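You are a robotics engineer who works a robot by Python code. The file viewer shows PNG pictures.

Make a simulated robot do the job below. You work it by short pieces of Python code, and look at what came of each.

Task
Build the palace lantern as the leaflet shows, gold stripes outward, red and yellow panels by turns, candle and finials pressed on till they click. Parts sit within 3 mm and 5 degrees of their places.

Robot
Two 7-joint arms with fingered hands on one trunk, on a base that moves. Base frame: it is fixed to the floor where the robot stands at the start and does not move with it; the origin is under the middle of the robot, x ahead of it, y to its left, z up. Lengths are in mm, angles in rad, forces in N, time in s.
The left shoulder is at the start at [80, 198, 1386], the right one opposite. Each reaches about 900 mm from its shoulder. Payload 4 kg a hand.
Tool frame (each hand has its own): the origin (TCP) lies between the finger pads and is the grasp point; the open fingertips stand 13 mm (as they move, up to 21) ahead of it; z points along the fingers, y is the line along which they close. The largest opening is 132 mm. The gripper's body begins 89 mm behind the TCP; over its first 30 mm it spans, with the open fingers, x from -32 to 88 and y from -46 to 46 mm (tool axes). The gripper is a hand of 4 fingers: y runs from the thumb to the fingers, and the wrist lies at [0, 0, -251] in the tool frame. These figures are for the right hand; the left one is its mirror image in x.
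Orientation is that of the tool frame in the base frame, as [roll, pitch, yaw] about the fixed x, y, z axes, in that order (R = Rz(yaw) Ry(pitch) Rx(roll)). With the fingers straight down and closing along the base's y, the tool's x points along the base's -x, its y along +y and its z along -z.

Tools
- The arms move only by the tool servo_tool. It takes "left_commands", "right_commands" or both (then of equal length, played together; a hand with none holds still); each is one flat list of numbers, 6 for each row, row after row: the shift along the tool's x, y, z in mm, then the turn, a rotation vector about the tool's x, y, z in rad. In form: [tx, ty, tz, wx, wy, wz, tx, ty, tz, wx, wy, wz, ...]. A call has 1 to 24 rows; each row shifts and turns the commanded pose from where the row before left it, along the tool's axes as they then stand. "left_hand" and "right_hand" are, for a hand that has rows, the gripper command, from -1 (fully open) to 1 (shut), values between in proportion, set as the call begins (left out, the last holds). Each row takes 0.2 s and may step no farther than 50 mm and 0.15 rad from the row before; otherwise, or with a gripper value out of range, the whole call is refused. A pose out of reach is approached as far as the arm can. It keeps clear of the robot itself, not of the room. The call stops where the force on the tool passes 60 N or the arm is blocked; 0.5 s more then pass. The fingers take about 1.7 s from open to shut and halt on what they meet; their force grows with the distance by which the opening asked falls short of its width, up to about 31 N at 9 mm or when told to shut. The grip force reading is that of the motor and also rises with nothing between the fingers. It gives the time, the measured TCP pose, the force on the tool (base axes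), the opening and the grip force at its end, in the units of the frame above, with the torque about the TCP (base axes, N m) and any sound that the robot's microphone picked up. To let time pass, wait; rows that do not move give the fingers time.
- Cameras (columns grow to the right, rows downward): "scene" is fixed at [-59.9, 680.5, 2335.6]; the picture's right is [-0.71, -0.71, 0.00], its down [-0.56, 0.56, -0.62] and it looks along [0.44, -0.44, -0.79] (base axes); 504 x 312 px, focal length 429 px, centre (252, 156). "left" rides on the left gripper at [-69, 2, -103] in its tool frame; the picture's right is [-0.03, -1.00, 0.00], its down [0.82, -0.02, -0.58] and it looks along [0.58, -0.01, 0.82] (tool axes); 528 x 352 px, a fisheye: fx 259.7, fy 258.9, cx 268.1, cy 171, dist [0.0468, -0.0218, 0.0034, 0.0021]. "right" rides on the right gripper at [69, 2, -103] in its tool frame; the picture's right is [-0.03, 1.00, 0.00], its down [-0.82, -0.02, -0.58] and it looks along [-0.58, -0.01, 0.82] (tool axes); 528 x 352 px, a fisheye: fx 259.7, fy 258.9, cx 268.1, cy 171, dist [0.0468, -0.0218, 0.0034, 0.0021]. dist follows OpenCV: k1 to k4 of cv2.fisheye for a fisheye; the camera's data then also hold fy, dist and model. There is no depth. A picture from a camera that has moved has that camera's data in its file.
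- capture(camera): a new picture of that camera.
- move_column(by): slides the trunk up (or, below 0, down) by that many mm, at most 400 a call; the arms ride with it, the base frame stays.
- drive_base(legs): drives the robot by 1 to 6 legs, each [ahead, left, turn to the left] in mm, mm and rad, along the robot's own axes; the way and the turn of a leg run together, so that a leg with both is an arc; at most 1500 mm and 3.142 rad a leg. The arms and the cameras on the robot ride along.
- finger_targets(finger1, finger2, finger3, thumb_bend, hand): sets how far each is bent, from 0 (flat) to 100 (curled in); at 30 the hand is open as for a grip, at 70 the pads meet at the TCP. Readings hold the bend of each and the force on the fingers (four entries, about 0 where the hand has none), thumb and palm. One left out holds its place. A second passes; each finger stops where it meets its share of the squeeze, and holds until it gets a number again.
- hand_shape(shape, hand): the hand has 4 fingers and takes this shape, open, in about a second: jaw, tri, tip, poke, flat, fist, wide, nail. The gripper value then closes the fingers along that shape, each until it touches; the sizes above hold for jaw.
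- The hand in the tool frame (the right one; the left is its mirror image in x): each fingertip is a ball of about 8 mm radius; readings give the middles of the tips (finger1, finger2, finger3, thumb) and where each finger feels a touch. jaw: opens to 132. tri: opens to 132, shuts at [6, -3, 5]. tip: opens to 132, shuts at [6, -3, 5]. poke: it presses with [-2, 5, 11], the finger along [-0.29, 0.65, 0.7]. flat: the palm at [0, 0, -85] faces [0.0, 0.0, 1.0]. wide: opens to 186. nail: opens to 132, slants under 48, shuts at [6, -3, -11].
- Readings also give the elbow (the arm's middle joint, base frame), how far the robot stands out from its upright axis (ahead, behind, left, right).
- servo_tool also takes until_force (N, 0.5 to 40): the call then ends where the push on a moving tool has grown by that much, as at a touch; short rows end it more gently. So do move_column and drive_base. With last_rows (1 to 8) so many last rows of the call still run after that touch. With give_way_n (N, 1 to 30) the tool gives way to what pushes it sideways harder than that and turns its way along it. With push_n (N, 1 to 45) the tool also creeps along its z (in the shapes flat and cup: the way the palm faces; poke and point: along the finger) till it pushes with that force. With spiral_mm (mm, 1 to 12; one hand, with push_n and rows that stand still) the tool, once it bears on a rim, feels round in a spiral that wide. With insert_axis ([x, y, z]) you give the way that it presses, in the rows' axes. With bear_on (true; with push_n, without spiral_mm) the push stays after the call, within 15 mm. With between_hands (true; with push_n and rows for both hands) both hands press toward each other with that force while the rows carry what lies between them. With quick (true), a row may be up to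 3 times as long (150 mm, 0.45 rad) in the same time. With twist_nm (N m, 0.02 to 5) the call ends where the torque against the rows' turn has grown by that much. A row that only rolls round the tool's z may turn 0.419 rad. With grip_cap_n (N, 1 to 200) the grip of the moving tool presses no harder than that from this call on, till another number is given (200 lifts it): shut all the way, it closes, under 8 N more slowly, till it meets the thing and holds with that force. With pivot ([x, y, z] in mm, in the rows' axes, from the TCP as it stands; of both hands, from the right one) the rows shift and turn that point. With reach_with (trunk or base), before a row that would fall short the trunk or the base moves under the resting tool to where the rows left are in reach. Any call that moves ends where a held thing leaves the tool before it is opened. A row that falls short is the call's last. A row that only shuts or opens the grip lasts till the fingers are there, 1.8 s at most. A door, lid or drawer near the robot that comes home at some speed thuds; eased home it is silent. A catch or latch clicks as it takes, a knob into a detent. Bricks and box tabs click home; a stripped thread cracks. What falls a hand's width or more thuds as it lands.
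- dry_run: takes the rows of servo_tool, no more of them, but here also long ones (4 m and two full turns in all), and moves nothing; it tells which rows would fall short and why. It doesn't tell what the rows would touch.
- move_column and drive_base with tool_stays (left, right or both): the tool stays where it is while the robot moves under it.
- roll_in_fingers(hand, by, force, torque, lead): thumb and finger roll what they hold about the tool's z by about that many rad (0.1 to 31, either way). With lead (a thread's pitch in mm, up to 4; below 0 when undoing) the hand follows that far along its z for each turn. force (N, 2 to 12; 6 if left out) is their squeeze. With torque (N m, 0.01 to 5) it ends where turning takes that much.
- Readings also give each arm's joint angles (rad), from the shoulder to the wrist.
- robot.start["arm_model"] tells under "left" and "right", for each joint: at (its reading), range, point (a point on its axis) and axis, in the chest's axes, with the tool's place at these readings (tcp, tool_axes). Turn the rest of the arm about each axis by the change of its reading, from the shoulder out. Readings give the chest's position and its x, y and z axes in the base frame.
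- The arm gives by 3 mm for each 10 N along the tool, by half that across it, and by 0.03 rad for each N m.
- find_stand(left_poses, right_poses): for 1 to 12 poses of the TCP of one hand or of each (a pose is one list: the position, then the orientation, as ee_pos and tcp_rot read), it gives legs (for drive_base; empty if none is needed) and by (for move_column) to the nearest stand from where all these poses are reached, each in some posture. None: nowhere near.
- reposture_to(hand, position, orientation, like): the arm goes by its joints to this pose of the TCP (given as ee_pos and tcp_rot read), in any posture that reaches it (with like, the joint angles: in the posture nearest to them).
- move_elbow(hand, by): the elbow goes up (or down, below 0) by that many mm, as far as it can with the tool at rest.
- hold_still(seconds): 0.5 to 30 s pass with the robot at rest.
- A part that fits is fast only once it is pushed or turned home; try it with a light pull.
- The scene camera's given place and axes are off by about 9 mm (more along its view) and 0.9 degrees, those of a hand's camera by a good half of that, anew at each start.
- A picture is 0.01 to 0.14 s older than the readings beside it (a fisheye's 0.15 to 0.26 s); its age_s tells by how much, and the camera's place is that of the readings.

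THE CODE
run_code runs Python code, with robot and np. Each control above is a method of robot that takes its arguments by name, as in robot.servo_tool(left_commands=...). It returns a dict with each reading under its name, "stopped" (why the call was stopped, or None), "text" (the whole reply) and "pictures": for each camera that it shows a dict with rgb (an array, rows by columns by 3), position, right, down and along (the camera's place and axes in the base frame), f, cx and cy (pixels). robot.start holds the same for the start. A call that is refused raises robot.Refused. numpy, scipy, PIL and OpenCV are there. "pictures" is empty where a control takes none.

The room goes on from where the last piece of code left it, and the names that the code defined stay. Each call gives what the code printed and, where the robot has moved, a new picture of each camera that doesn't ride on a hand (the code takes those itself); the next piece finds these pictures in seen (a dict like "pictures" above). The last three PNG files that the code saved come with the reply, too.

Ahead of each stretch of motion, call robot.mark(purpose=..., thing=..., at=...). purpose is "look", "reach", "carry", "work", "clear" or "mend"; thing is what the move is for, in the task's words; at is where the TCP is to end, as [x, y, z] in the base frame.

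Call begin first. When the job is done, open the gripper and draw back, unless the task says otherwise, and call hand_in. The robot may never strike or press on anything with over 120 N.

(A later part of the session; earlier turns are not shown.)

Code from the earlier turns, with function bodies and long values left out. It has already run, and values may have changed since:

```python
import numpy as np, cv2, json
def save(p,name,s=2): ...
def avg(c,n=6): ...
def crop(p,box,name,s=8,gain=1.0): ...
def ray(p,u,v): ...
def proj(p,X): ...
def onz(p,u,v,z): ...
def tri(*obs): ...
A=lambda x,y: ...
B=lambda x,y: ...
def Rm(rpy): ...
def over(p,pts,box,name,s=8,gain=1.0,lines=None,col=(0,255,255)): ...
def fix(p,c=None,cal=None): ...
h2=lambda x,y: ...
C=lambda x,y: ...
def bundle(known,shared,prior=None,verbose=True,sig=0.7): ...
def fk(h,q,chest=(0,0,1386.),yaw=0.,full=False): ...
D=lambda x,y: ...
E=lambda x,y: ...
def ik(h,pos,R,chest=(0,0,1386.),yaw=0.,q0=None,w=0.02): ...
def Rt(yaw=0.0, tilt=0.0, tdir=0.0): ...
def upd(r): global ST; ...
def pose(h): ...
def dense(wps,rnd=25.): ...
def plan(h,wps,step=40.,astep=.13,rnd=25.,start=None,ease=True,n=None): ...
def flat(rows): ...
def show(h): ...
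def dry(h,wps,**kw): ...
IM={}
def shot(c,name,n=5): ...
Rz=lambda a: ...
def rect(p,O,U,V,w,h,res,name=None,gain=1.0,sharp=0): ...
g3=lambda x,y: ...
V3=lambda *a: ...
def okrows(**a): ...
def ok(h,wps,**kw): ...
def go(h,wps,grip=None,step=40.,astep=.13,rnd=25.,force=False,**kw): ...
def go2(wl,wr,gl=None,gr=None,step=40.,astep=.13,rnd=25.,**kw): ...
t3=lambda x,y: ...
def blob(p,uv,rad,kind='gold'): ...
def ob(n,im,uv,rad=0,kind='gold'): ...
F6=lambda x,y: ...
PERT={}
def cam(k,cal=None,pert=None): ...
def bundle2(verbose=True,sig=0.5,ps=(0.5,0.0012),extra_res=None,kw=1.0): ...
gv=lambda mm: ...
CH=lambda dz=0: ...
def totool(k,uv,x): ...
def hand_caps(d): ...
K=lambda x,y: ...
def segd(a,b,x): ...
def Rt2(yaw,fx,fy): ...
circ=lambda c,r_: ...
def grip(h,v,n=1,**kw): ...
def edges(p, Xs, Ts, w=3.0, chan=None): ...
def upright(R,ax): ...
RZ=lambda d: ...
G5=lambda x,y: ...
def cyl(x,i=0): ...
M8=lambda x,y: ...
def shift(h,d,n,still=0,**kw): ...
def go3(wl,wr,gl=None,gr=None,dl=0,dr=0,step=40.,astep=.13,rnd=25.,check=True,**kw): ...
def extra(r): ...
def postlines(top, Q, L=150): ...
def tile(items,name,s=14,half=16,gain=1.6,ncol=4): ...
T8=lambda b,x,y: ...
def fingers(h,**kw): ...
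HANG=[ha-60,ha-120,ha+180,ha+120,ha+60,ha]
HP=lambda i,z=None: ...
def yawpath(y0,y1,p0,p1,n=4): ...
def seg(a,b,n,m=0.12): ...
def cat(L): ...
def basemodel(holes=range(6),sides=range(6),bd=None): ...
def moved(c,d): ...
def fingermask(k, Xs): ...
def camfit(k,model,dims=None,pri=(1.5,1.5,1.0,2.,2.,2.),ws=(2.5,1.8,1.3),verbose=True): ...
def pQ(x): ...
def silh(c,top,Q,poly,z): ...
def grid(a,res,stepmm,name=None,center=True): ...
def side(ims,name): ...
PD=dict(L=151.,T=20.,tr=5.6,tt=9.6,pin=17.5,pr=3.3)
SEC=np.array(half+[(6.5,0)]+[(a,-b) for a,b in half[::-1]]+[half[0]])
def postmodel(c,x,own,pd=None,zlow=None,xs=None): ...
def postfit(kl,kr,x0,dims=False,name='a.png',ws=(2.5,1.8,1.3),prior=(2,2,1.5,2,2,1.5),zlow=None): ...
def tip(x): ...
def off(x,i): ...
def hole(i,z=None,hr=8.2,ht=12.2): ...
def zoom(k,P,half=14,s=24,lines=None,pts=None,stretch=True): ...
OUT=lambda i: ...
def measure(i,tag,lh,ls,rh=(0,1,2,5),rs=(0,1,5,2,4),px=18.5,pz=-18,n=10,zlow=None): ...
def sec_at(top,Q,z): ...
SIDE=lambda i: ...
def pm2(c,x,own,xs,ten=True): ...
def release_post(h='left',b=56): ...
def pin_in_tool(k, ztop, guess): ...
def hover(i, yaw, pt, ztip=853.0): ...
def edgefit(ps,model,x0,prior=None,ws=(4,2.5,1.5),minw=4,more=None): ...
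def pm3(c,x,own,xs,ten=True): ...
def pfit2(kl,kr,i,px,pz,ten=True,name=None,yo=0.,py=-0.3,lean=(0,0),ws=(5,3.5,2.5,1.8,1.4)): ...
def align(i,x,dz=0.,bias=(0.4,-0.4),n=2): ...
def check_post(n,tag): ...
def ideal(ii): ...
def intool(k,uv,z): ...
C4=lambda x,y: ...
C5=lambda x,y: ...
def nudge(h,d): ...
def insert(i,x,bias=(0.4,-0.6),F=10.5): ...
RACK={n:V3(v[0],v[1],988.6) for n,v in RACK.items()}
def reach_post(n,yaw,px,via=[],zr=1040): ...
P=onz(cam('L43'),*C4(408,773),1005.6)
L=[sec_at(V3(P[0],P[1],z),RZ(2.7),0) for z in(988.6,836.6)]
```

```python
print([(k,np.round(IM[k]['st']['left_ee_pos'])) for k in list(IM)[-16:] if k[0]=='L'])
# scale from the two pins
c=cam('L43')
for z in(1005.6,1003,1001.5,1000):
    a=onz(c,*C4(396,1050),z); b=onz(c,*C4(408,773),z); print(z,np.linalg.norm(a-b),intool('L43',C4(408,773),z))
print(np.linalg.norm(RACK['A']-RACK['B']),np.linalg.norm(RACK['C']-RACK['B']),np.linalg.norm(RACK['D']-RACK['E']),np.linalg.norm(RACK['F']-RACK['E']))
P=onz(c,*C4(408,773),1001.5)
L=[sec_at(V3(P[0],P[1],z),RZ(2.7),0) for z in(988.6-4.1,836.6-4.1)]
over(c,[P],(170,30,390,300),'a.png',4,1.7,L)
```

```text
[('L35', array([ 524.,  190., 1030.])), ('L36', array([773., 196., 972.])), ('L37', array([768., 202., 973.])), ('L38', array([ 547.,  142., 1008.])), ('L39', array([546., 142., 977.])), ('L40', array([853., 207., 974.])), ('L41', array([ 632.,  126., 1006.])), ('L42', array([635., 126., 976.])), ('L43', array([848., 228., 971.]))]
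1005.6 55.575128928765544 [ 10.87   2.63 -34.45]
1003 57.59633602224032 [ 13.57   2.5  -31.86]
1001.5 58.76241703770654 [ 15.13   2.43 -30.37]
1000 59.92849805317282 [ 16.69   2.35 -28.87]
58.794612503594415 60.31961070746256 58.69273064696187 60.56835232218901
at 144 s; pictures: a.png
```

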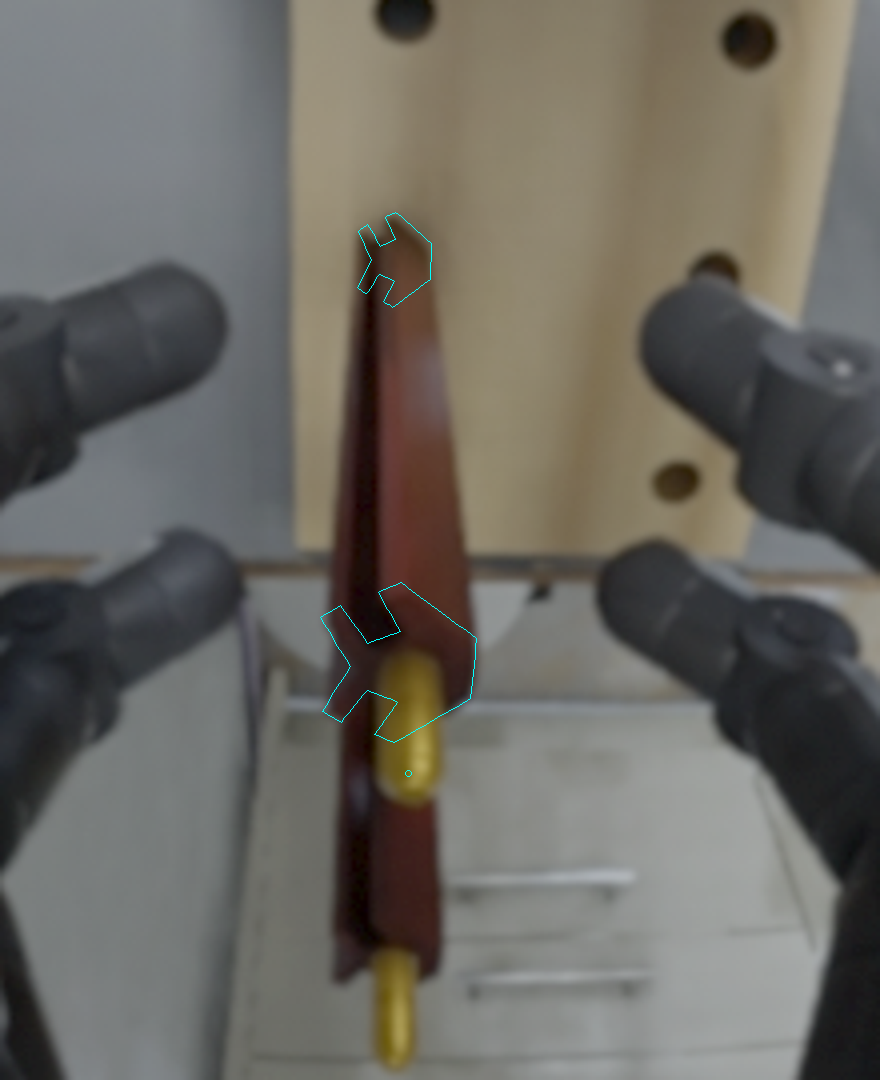

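```python
ims=[over(cam(k),None,(230,60,320,250),None,5,1.7) for k in('L43','L40','L37')]
ims=[ims[0]]+[i for i in ims[1:]]
side(ims,'a.png')
print(SEC); print(PD)
```

```text
[[ -7.9   4.6]
 [  1.   12.2]
 [  3.5  10.9]
 [  0.8   5.4]
 [  4.5   3.6]
 [  7.6   8.9]
 [  9.9   7.2]
 [  6.5   0. ]
 [  9.9  -7.2]
 [  7.6  -8.9]
 [  4.5  -3.6]
 [  0.8  -5.4]
 [  3.5 -10.9]
 [  1.  -12.2]
 [ -7.9  -4.6]
 [ -7.9   4.6]]
{'L': 152.0, 'T': 21.0, 'tr': 5.6, 'tt': 9.6, 'pin': 17.0, 'pr': 3.5}
at 144 s; pictures: a.png
```

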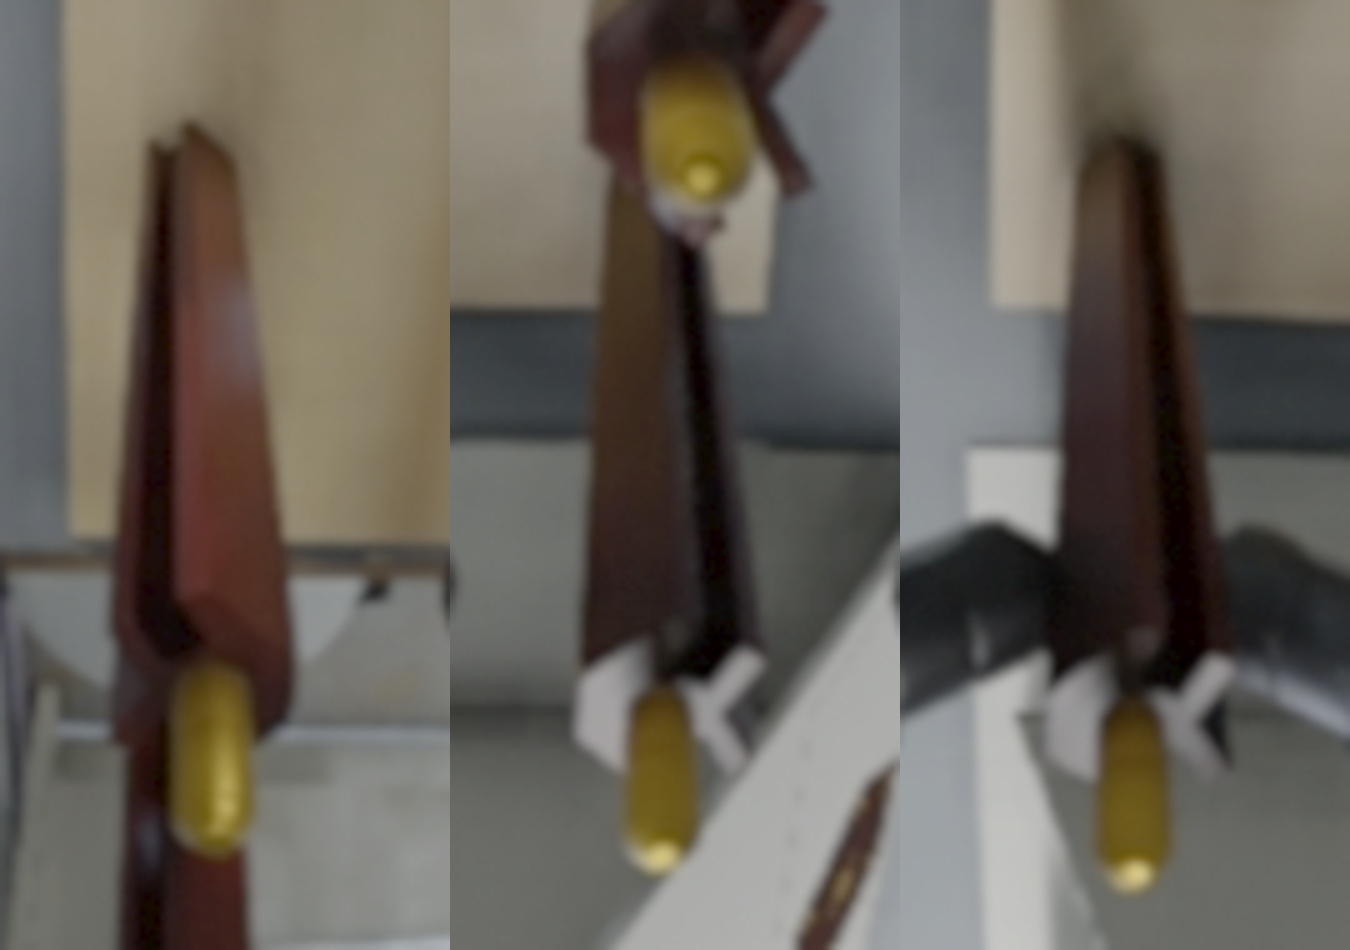

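```python
nudge('left',(-2.7,1.0,0))
r=fingers('left',finger2=84,finger3=84)
check_post('B','44')
```

```text
{'left_mean force': [-0.14, -0.31, -0.01], 'right_mean force': [-0.09, -0.12, 0.08]} []
left pos [851.2 225.7 972.2] rot [-3.141, 0.003, 1.615] F [-0.9, -0.1, 0.1] T [0.01, -0.02, 0.02] open 47.6 grip 10.4 q [0.068, 0.778, 0.234, 0.644, 2.468, 2.03, 2.361] chest z 1413.6 t 145.3
 tips [[-18.0, 30.9, 5.2], [17.6, 12.8, 0.9], [17.2, -12.9, 1.0], [-17.8, -30.4, 4.8]] [None, [18.3, 8.3, 0.3], [18.0, -7.9, 1.1], None] [0.1, 9.6, 9.6, 0.0, 0.0, 0.1] [56.0, 69.0, 69.0, 56.0]
expected in tool [ 21.39  -2.33 -16.46]
at 145 s; pictures: scene, a.png
```

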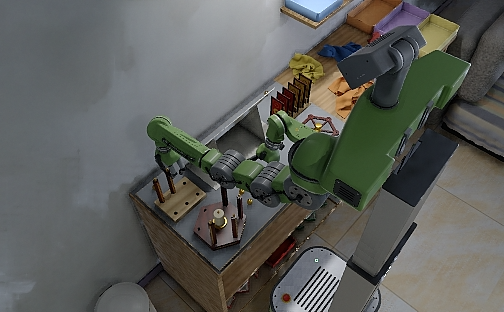

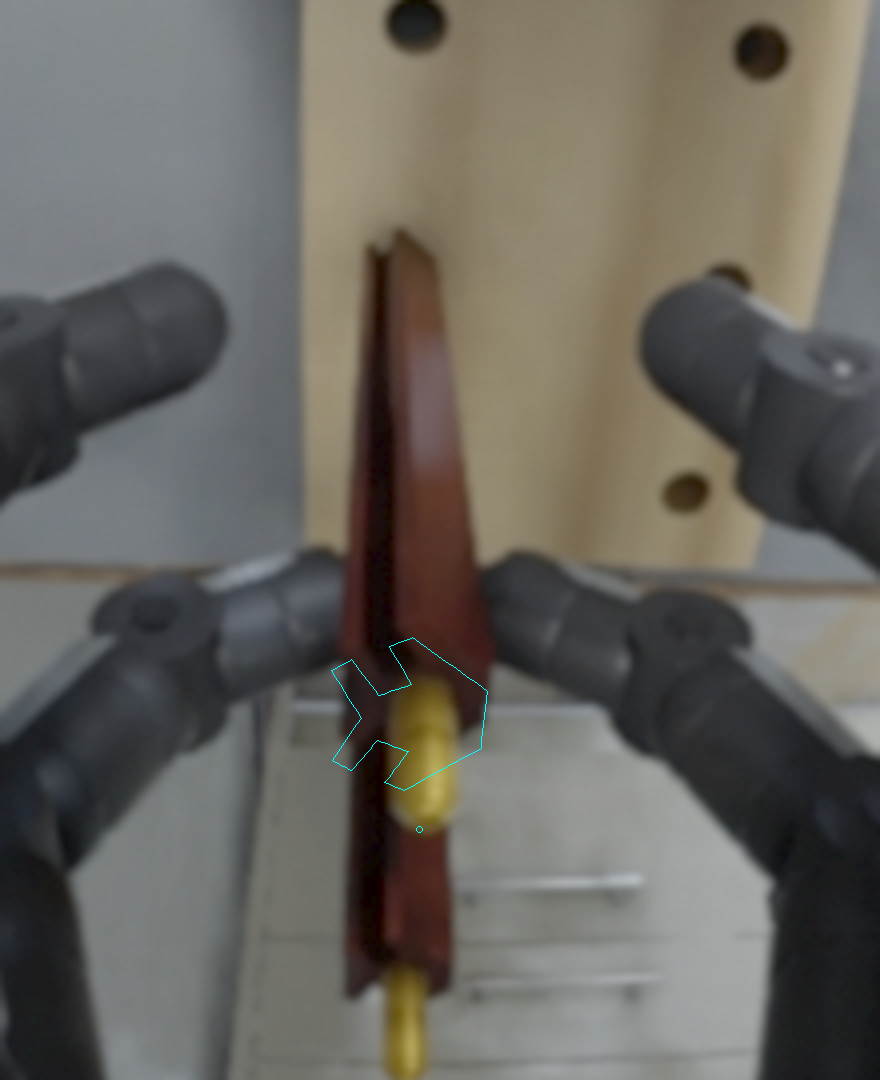

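```python
t,R=pose('left'); g,Rh=hover(4,152.5,(18,0,-14))
print(g)
robot.mark(purpose='carry',thing='post',at=[float(v) for v in g])
w=[(t+V3(0,0,44),R),(V3(735,262,1020),Rt(205)),(g,Rh)]
go('left',w,step=30,astep=.13,rnd=10)
shot('left','L45',6); shot('right','R45',6)
over(cam('L45'),None,(150,0,400,330),'a.png',3,1.6,[hole(4)]+ideal((3,)))
over(cam('R45'),None,(200,140,330,330),'b.png',5,1.4,[hole(4),hole(5)])
```

```text
[ 626.27  292.78 1012.  ]
left pos [ 624.6  293.7 1011.4] rot [-3.139, 0.0, -0.481] F [0.1, -0.2, -0.4] T [0.01, -0.04, -0.05] open 47.6 grip 9.8 q [0.321, -0.464, 1.471, 0.88, 2.222, 2.41, -0.229] chest z 1412.6 t 149.7
 err [-1.67  0.92 -0.6 ] [ 0.13 -0.07 -0.06]
at 150 s; pictures: scene, a.png, b.png
```

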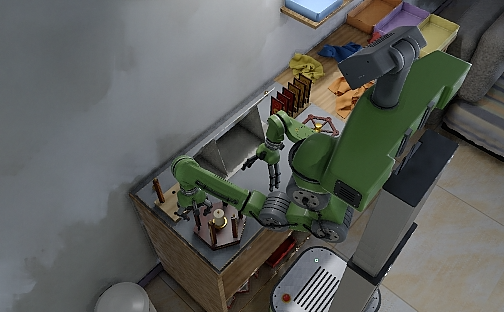

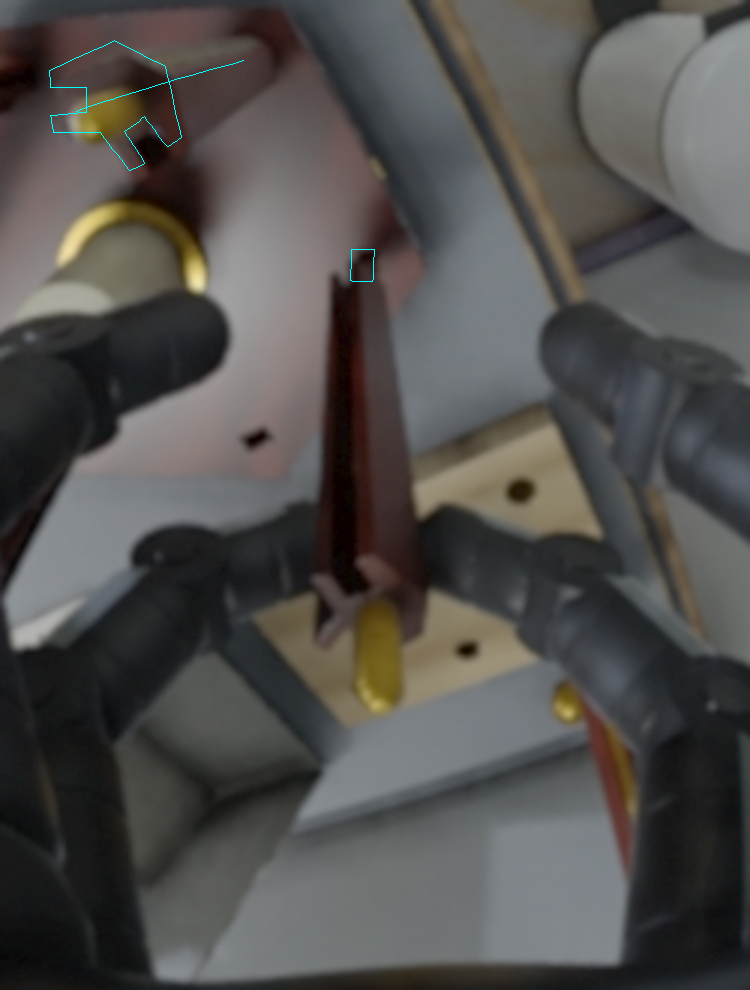

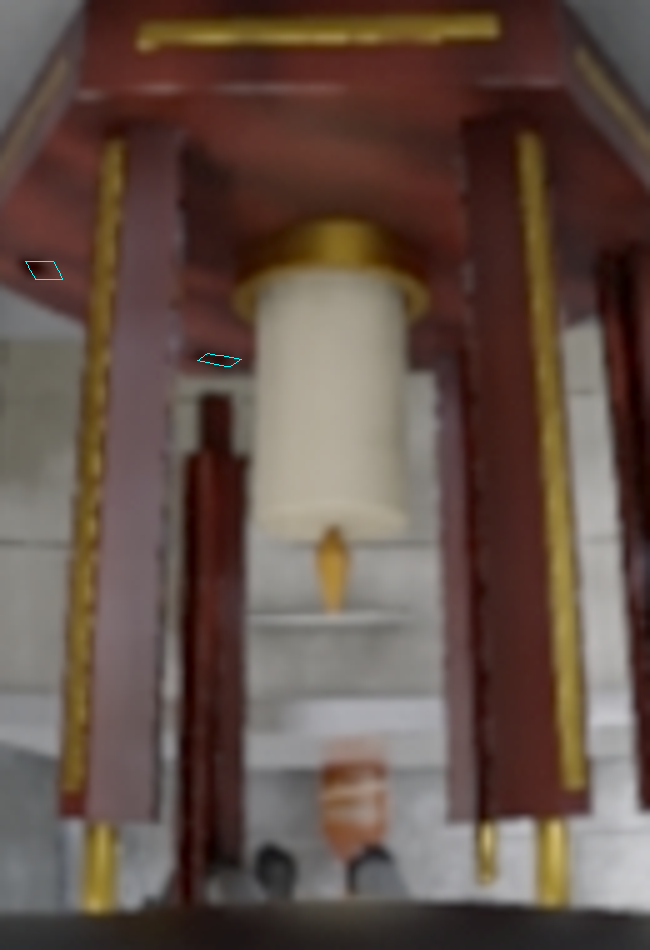

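```python
print({k:np.round(v,4) for k,v in PERT.items() if k in('R41','R38','L41','L38')})
mL=lambda d:basemodel((5,),(3,4,5))
camfit('L45',mL)
mR=lambda d:basemodel((4,5),(0,1,5))
camfit('R45',mR)
xp,d=pfit2('L45','R45',4,18,-14,name='a.png',py=0.3)
over(cam('L45'),mL(None)[0],(150,0,320,180),'b.png',6,1.6,[hole(4)])
over(cam('R45'),mR(None)[0],(180,130,350,230),'c.png',6,1.6,[hole(4)])
```

```text
{'R38': array([-0.48,  0.54,  0.06,  0.  , -0.  ,  0.01]), 'L38': array([-0.07,  0.26, -0.22, -0.  , -0.  ,  0.  ]), 'L41': array([-0.64,  0.85,  3.11,  0.  ,  0.  , -0.  ]), 'R41': array([-1.42, -0.94, -0.54,  0.01,  0.  ,  0.01])}
L45 [-0.95 -0.9   0.14 -0.57  0.26 -0.01] n 25 med 0.17
R45 [-2.33  1.26 -0.23  1.4   0.24  1.81] n 60 med 0.17
L45 bias [ 0.44  0.9  -0.17] med 0.12 top in tool [ 16.89   0.03 -15.85]
tenon off (out,side,up) [-2.67  1.8  13.75] world [-2.83 -1.53 13.75] lean deg [-0.66 -0.27] yaw err -0.06360785316766737
at 150 s; pictures: a.png, b.png, c.png
```

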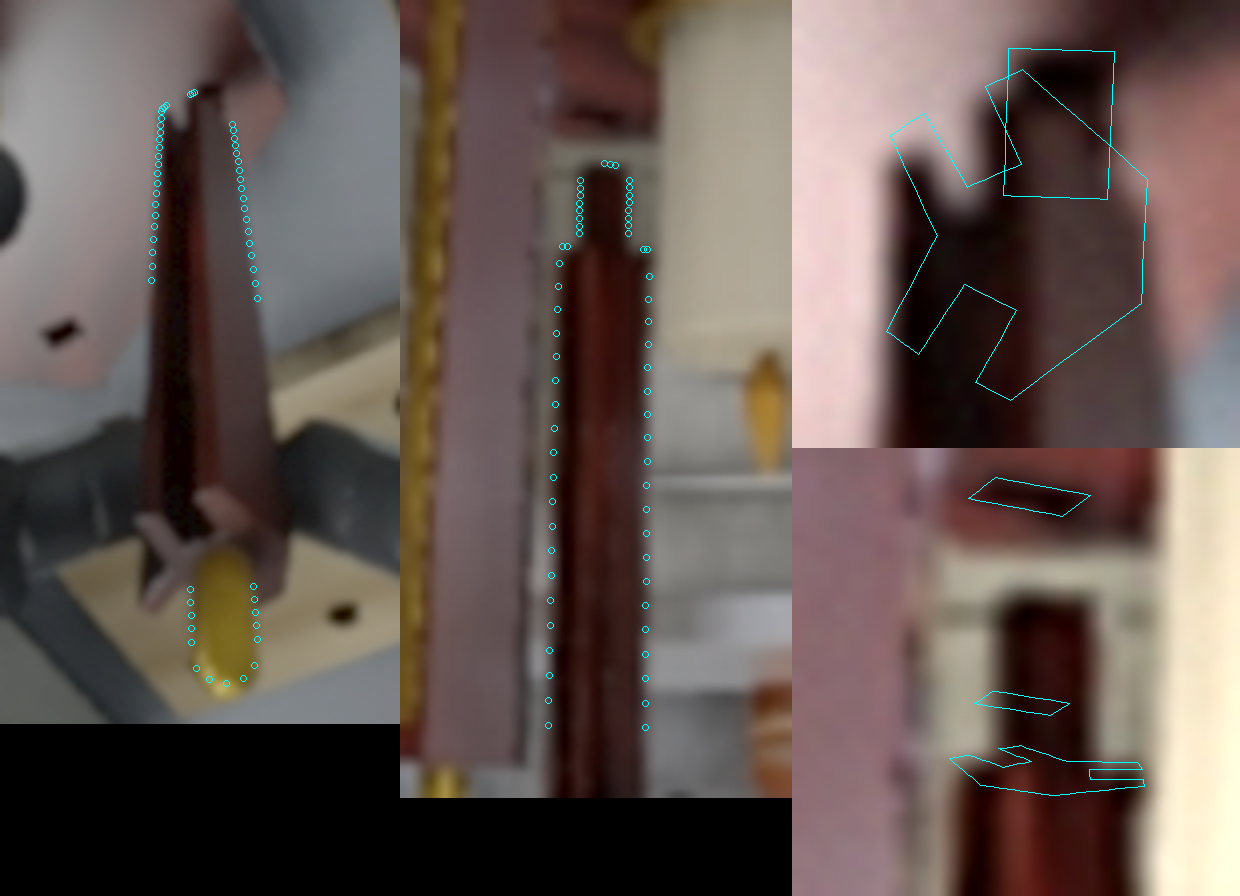

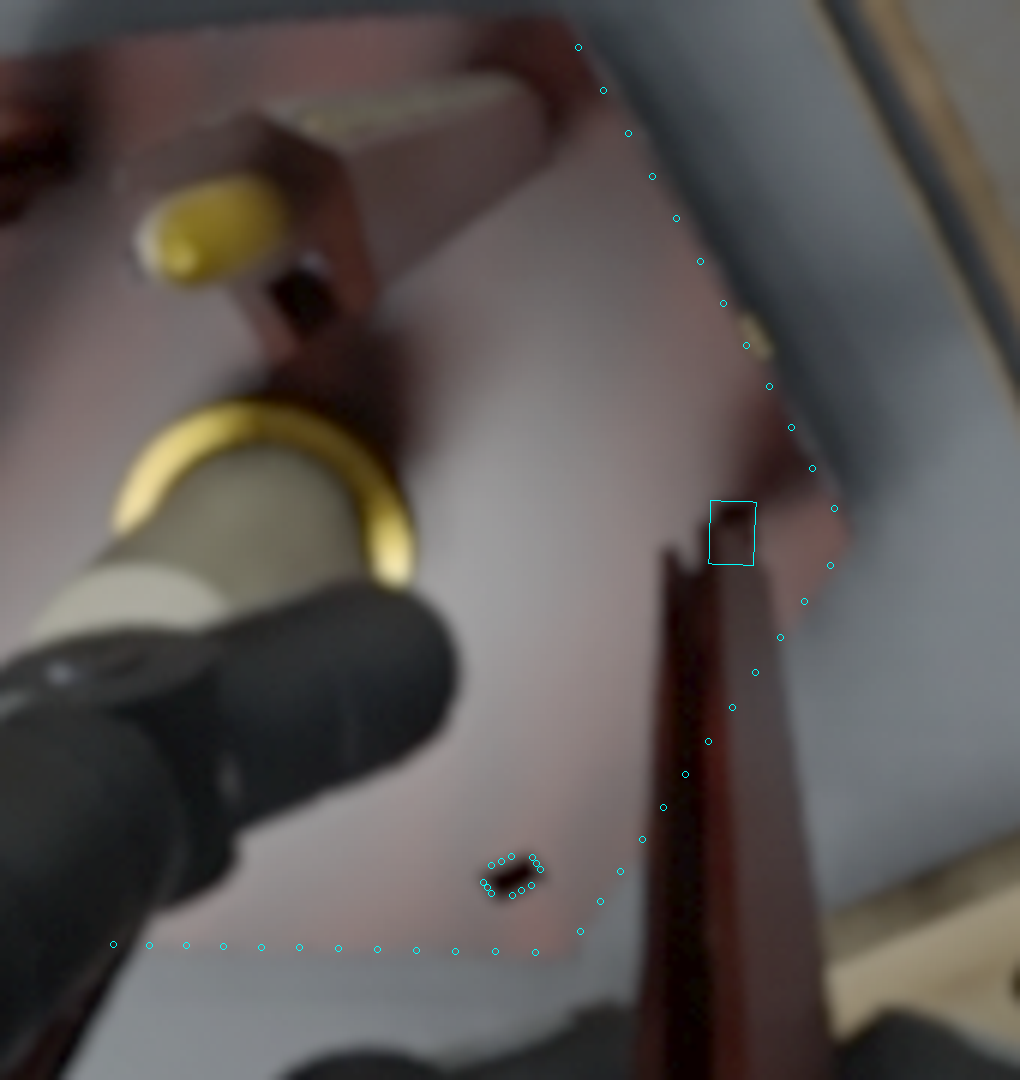

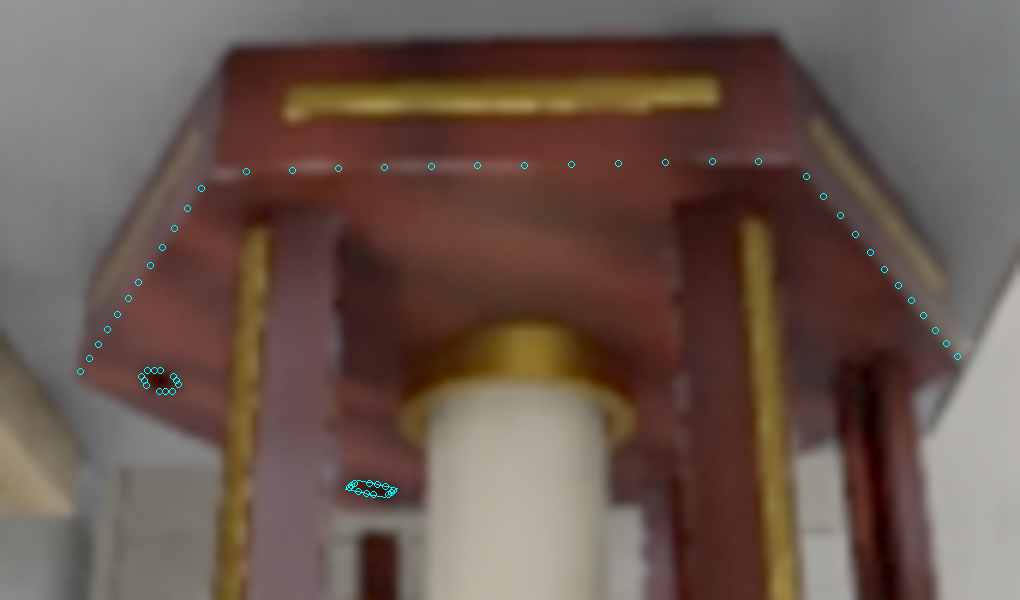

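```python
robot.mark(purpose='work',thing='post',at=[float(v) for v in pose('left')[0]+V3(3,2,-35)])
r=insert(4,xp,bias=(0.3,0.2))
shot('right','R46',5); shot('left','L46',5); PERT['R46']=PERT['R45']
over(cam('R46'),None,(200,140,330,330),'a.png',5,1.4,ideal((4,)))
over(cam('L46'),None,(150,0,400,330),'b.png',3,1.6,ideal((4,))+[sec_at(HP(4),RZ(HANG[4]+180),0)])
```

```text
left pos [631.5 293.5 974.9] rot [-3.126, 0.001, -0.478] F [0.1, 0.5, 9.1] T [-0.11, -0.13, 0.01] open 47.6 grip 13.4 q [0.311, -0.417, 1.326, 0.916, 2.299, 2.285, -0.133] chest z 1413.4 t 153.4
tenon depth about 22.75366713009214 [None, [18.4, 8.5, 3.0], [17.6, -7.5, -0.2], None] [0.0, 13.9, 12.2, 0.0, 0.0, 0.1]
at 153 s; pictures: scene, a.png, b.png
```

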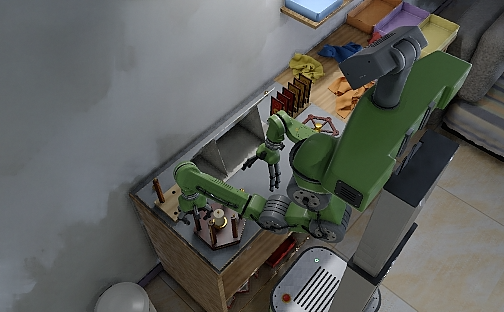

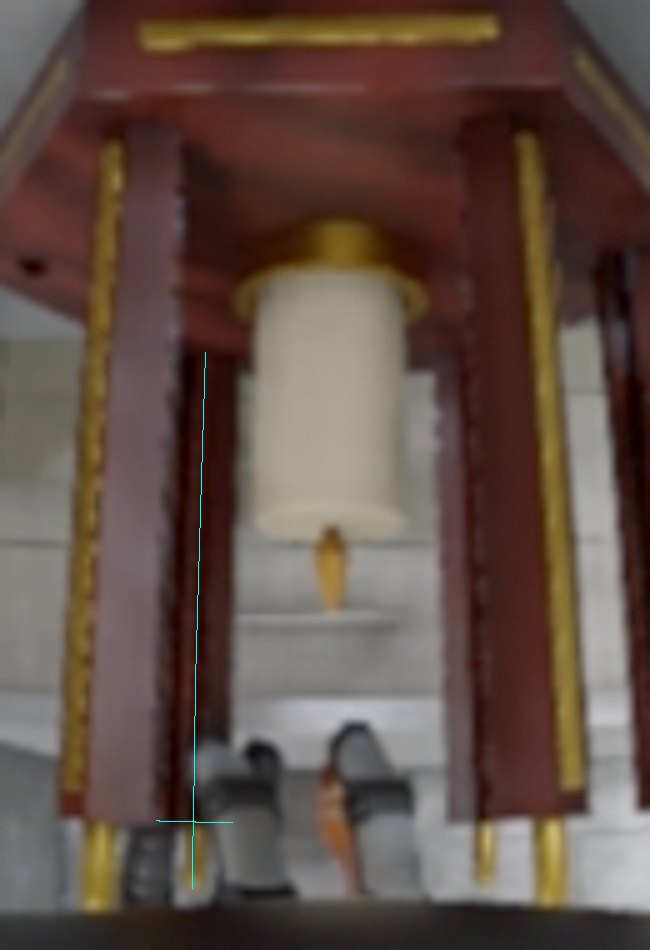

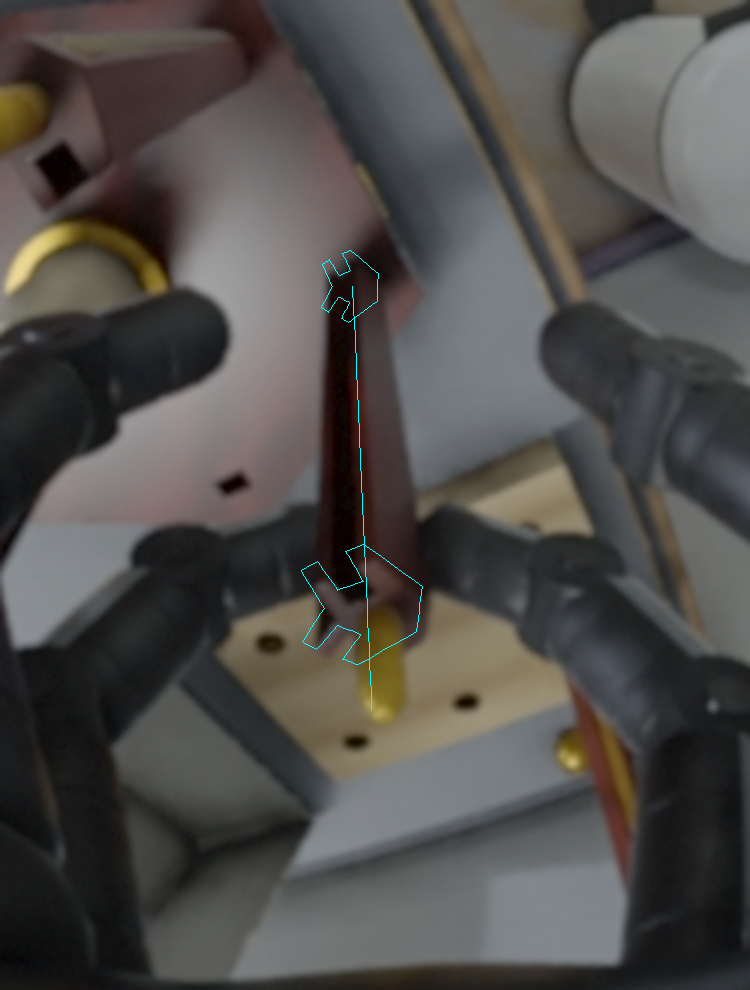

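```python
RACK['A']=V3(848.2,302.4,986.1)
release_post()
reach_post('A',272.7,18,via=[(V3(740,290,1055),Rt(215))],zr=1045)
check_post('A','47')
```

```text
{'left_mean force': [-0.05, -0.08, 1.69], 'right_mean force': [0.01, -0.04, -0.3]} []
left pos [628.4 292.  969.9] rot [-3.13, 0.009, -0.477] F [-0.7, 0.0, -0.8] T [0.0, 0.0, 0.0] open 47.6 grip 0.0 q [0.311, -0.417, 1.319, 0.915, 2.299, 2.279, -0.127] chest z 1413.6 t 154.6
 tips [[-18.0, 30.9, 5.2], [18.2, 29.8, 4.4], [18.2, -31.5, 5.1], [-17.8, -30.4, 4.8]] None [0.1, 0.0, 0.1, 0.0, 0.0, 0.0] [56.0, 57.0, 56.0, 56.0]
left pos [850.3 285.5 972.8] rot [-3.14, 0.001, 1.62] F [1.9, 0.1, -0.6] T [-0.04, -0.01, 0.01] open 47.6 grip 0.1 q [0.164, 0.935, 0.023, 0.667, 2.489, 1.99, 2.29] chest z 1412.9 t 159.3
 err [1.25 1.08 0.8 ] [-0.06  0.09  0.12]
expected in tool [ 16.97  -1.29 -13.31]
at 159 s; pictures: scene, a.png
```

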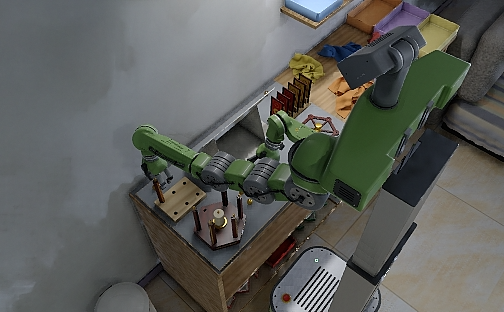

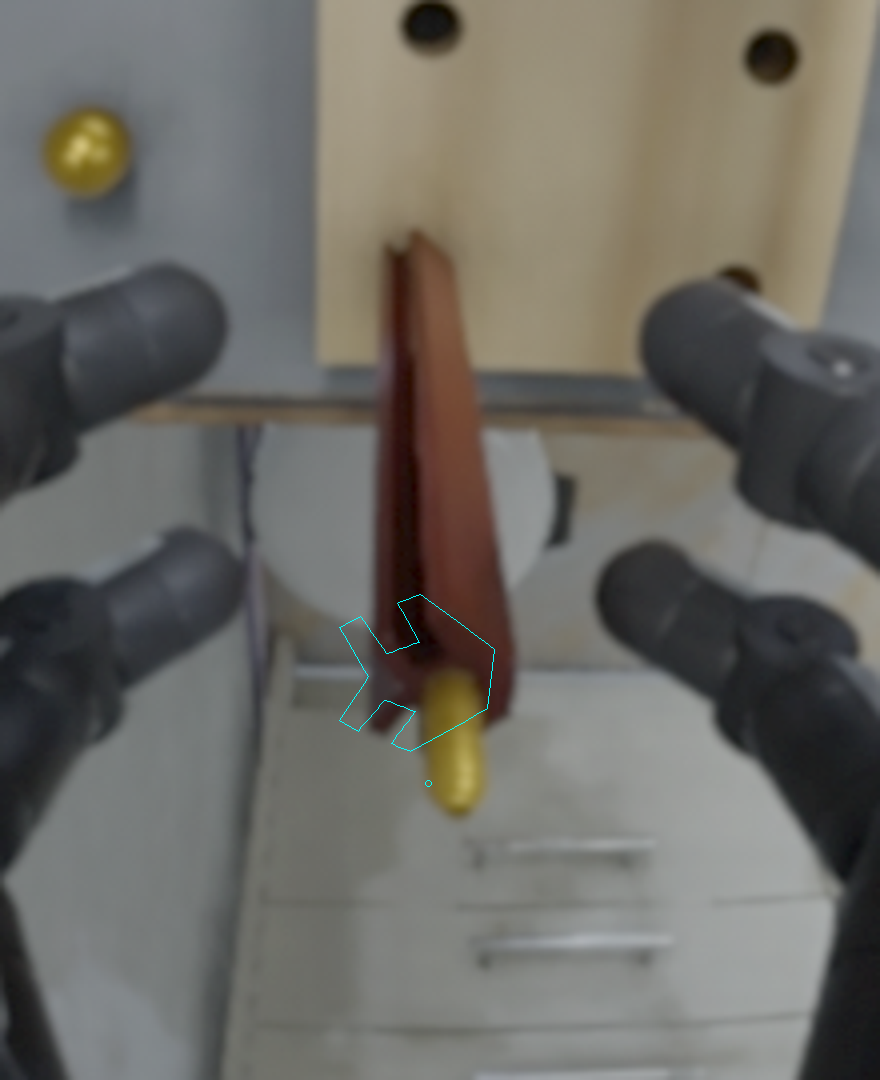

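```python
nudge('left',(0,-3.4,0))
r=fingers('left',finger2=84,finger3=84)
check_post('A','48')
print(onz(cam('L47'),*C4(87,152),822))
```

```text
{'left_mean force': [-0.05, 0.25, -0.08], 'right_mean force': [0.01, -0.12, 0.29]} []
left pos [847.  286.1 972.4] rot [-3.139, 0.003, 1.619] F [1.1, 1.0, -0.7] T [-0.04, 0.02, -0.01] open 47.6 grip 9.5 q [0.166, 0.909, 0.038, 0.693, 2.478, 2.009, 2.279] chest z 1412.9 t 160.6
 tips [[-18.0, 30.9, 5.2], [17.8, 13.4, 1.9], [18.5, -13.2, 1.1], [-17.8, -30.4, 4.8]] [None, [17.8, 8.1, 2.3], [18.1, -8.1, 0.9], None] [0.0, 9.1, 9.2, 0.0, 0.1, 0.1] [56.0, 69.0, 68.0, 56.0]
expected in tool [ 16.18   1.95 -13.75]
[929.92 280.73 822.  ]
at 161 s; pictures: scene, a.png
```

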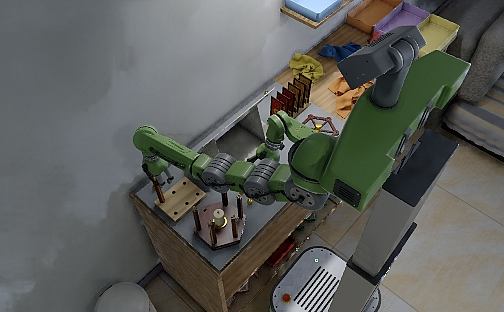

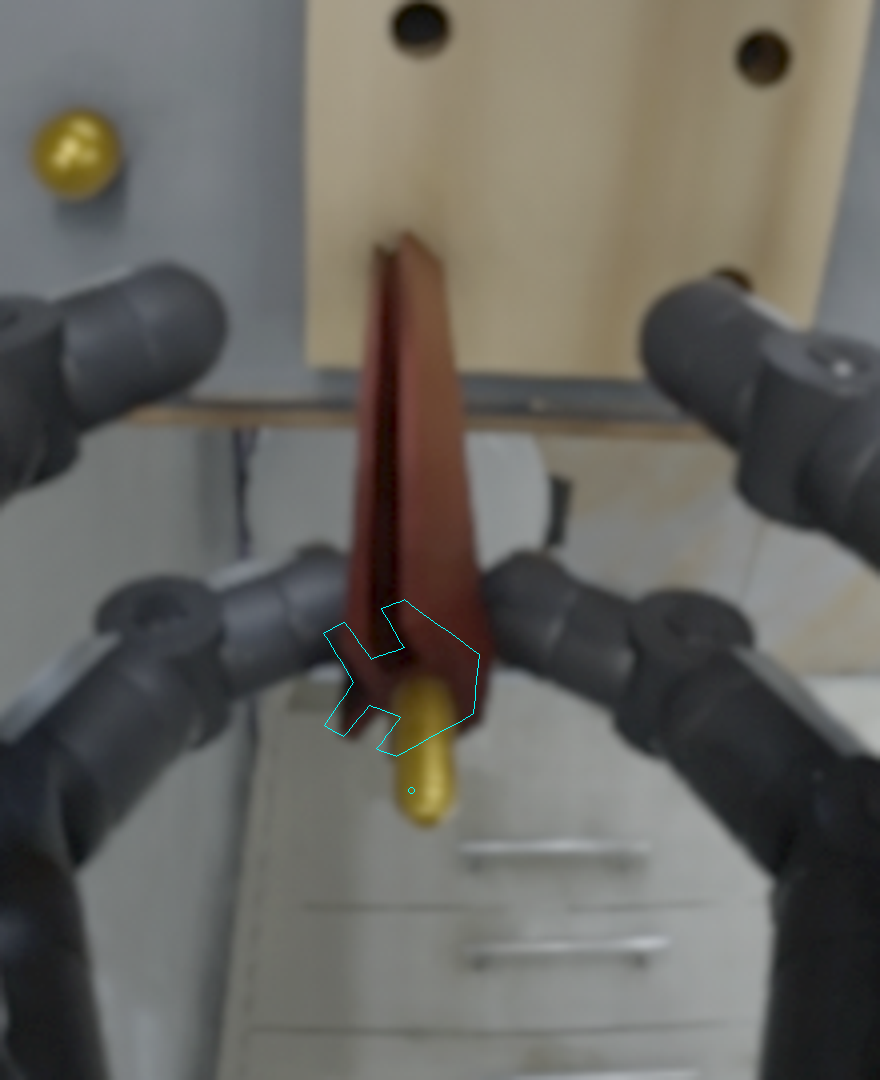

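```python
t,R=pose('left'); g,Rh=hover(5,92.5,(18,0,-14))
print(g)
robot.mark(purpose='carry',thing='post',at=[float(v) for v in g])
w=[(t+V3(0,0,44),R),(V3(775,262,1022),Rt(205)),(V3(725,240,1022),Rt(140)),(g,Rh)]
go('left',w,step=30,astep=.145,rnd=10)
shot('left','L49',6); shot('right','R49',6)
over(cam('L49'),None,(150,0,400,330),'a.png',3,1.6,[hole(5)]+ideal((4,0)))
over(cam('R49'),None,(180,140,310,330),'b.png',5,1.4,[hole(5)])
```

```text
[ 687.13  230.76 1012.  ]
left pos [ 686.5  230.8 1013.7] rot [-3.138, 0.004, -1.526] F [-0.1, 0.5, -0.1] T [0.0, -0.01, -0.01] open 47.6 grip 9.2 q [0.129, -0.23, 1.288, 0.852, 2.194, 2.447, -1.112] chest z 1413.7 t 166.6
 err [-0.63  0.04  1.7 ] [ 0.24 -0.2   0.07]
at 167 s; pictures: scene, a.png, b.png
```

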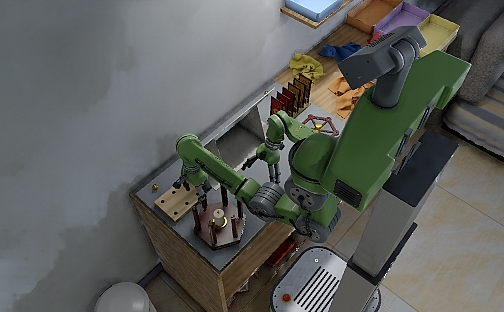

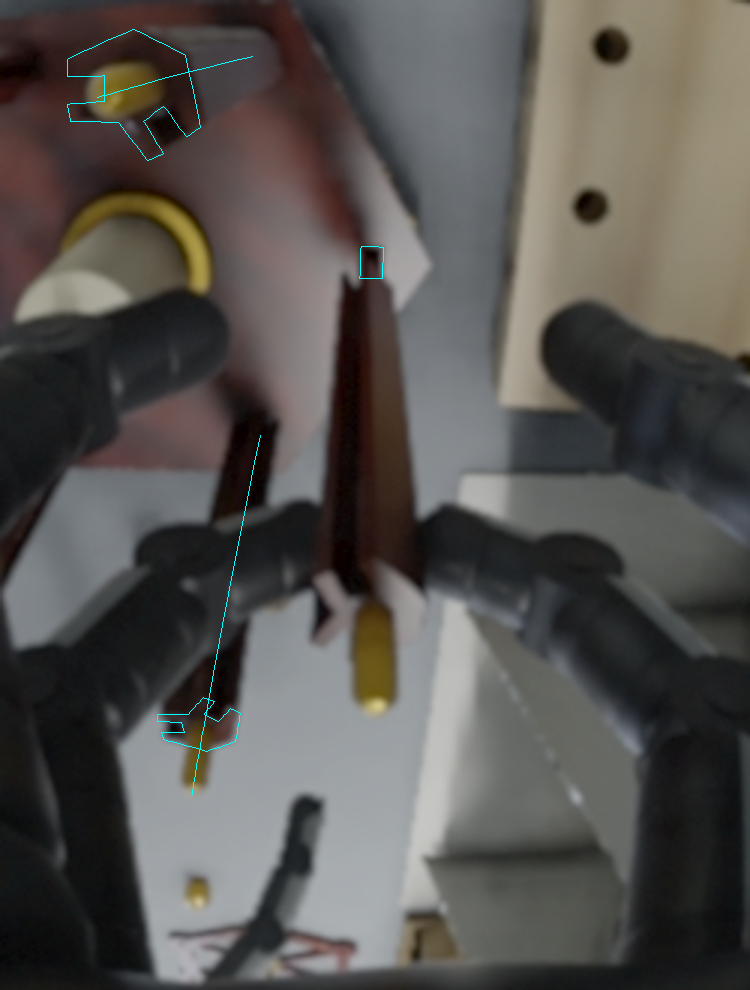

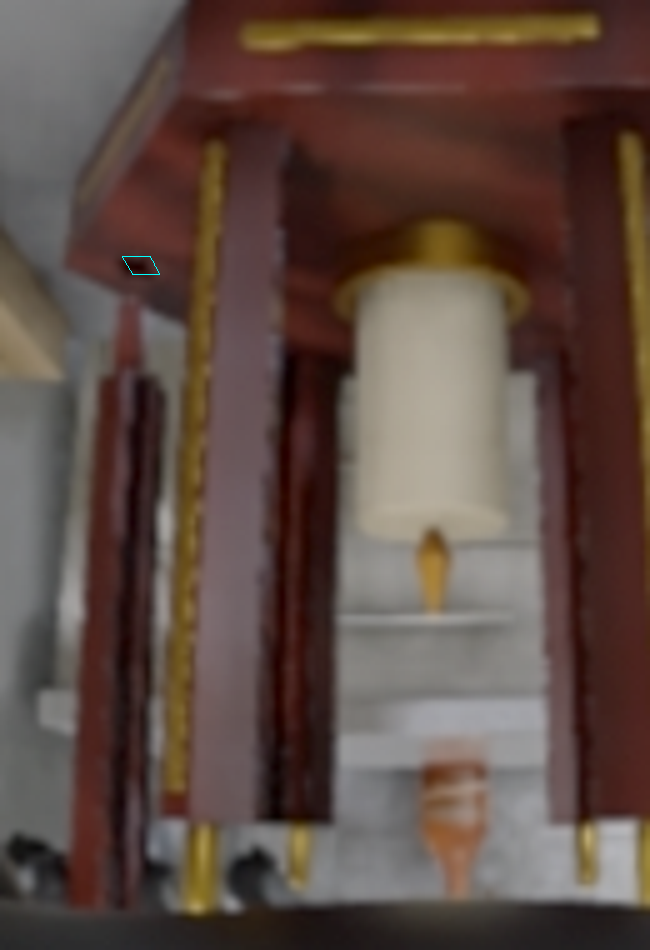

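```python
def mL(d):
    P,T=basemodel((),(4,5,0)); uv=proj(cam('L49',pert={}),P)
    keep=~(((uv[:,0]>258)&(uv[:,0]<285)&(uv[:,1]>100))|((uv[:,0]>215)&(uv[:,0]<243)&(uv[:,1]>140)))
    return P[keep],T[keep]
camfit('L49',mL)
mR=lambda d:basemodel((5,),(0,1,5))
camfit('R49',mR)
xp,d=pfit2('L49','R49',5,18,-14,name='a.png',py=0.3)
over(cam('L49'),mL(None)[0],(150,0,320,180),'b.png',6,1.6,[hole(5)]+[sec_at(HP(i,z),RZ(HANG[i]+180),0) for i in(0,4) for z in(840.7,992.7)])
```

```text
L49 [-0.35 -0.59  0.15 -0.48  0.48  0.81] n 9 med 0.13
R49 [-1.45  0.52 -3.12  5.01 -0.31  0.8 ] n 47 med 0.11
L49 bias [ 0.58  0.64 -0.12] med 0.17 top in tool [ 17.55   2.88 -13.81]
tenon off (out,side,up) [-1.4  -1.21 13.96] world [-1.34 -1.27 13.96] lean deg [-0.33 -0.84] yaw err 0.10871616193509226
at 167 s; pictures: a.png, b.png
```

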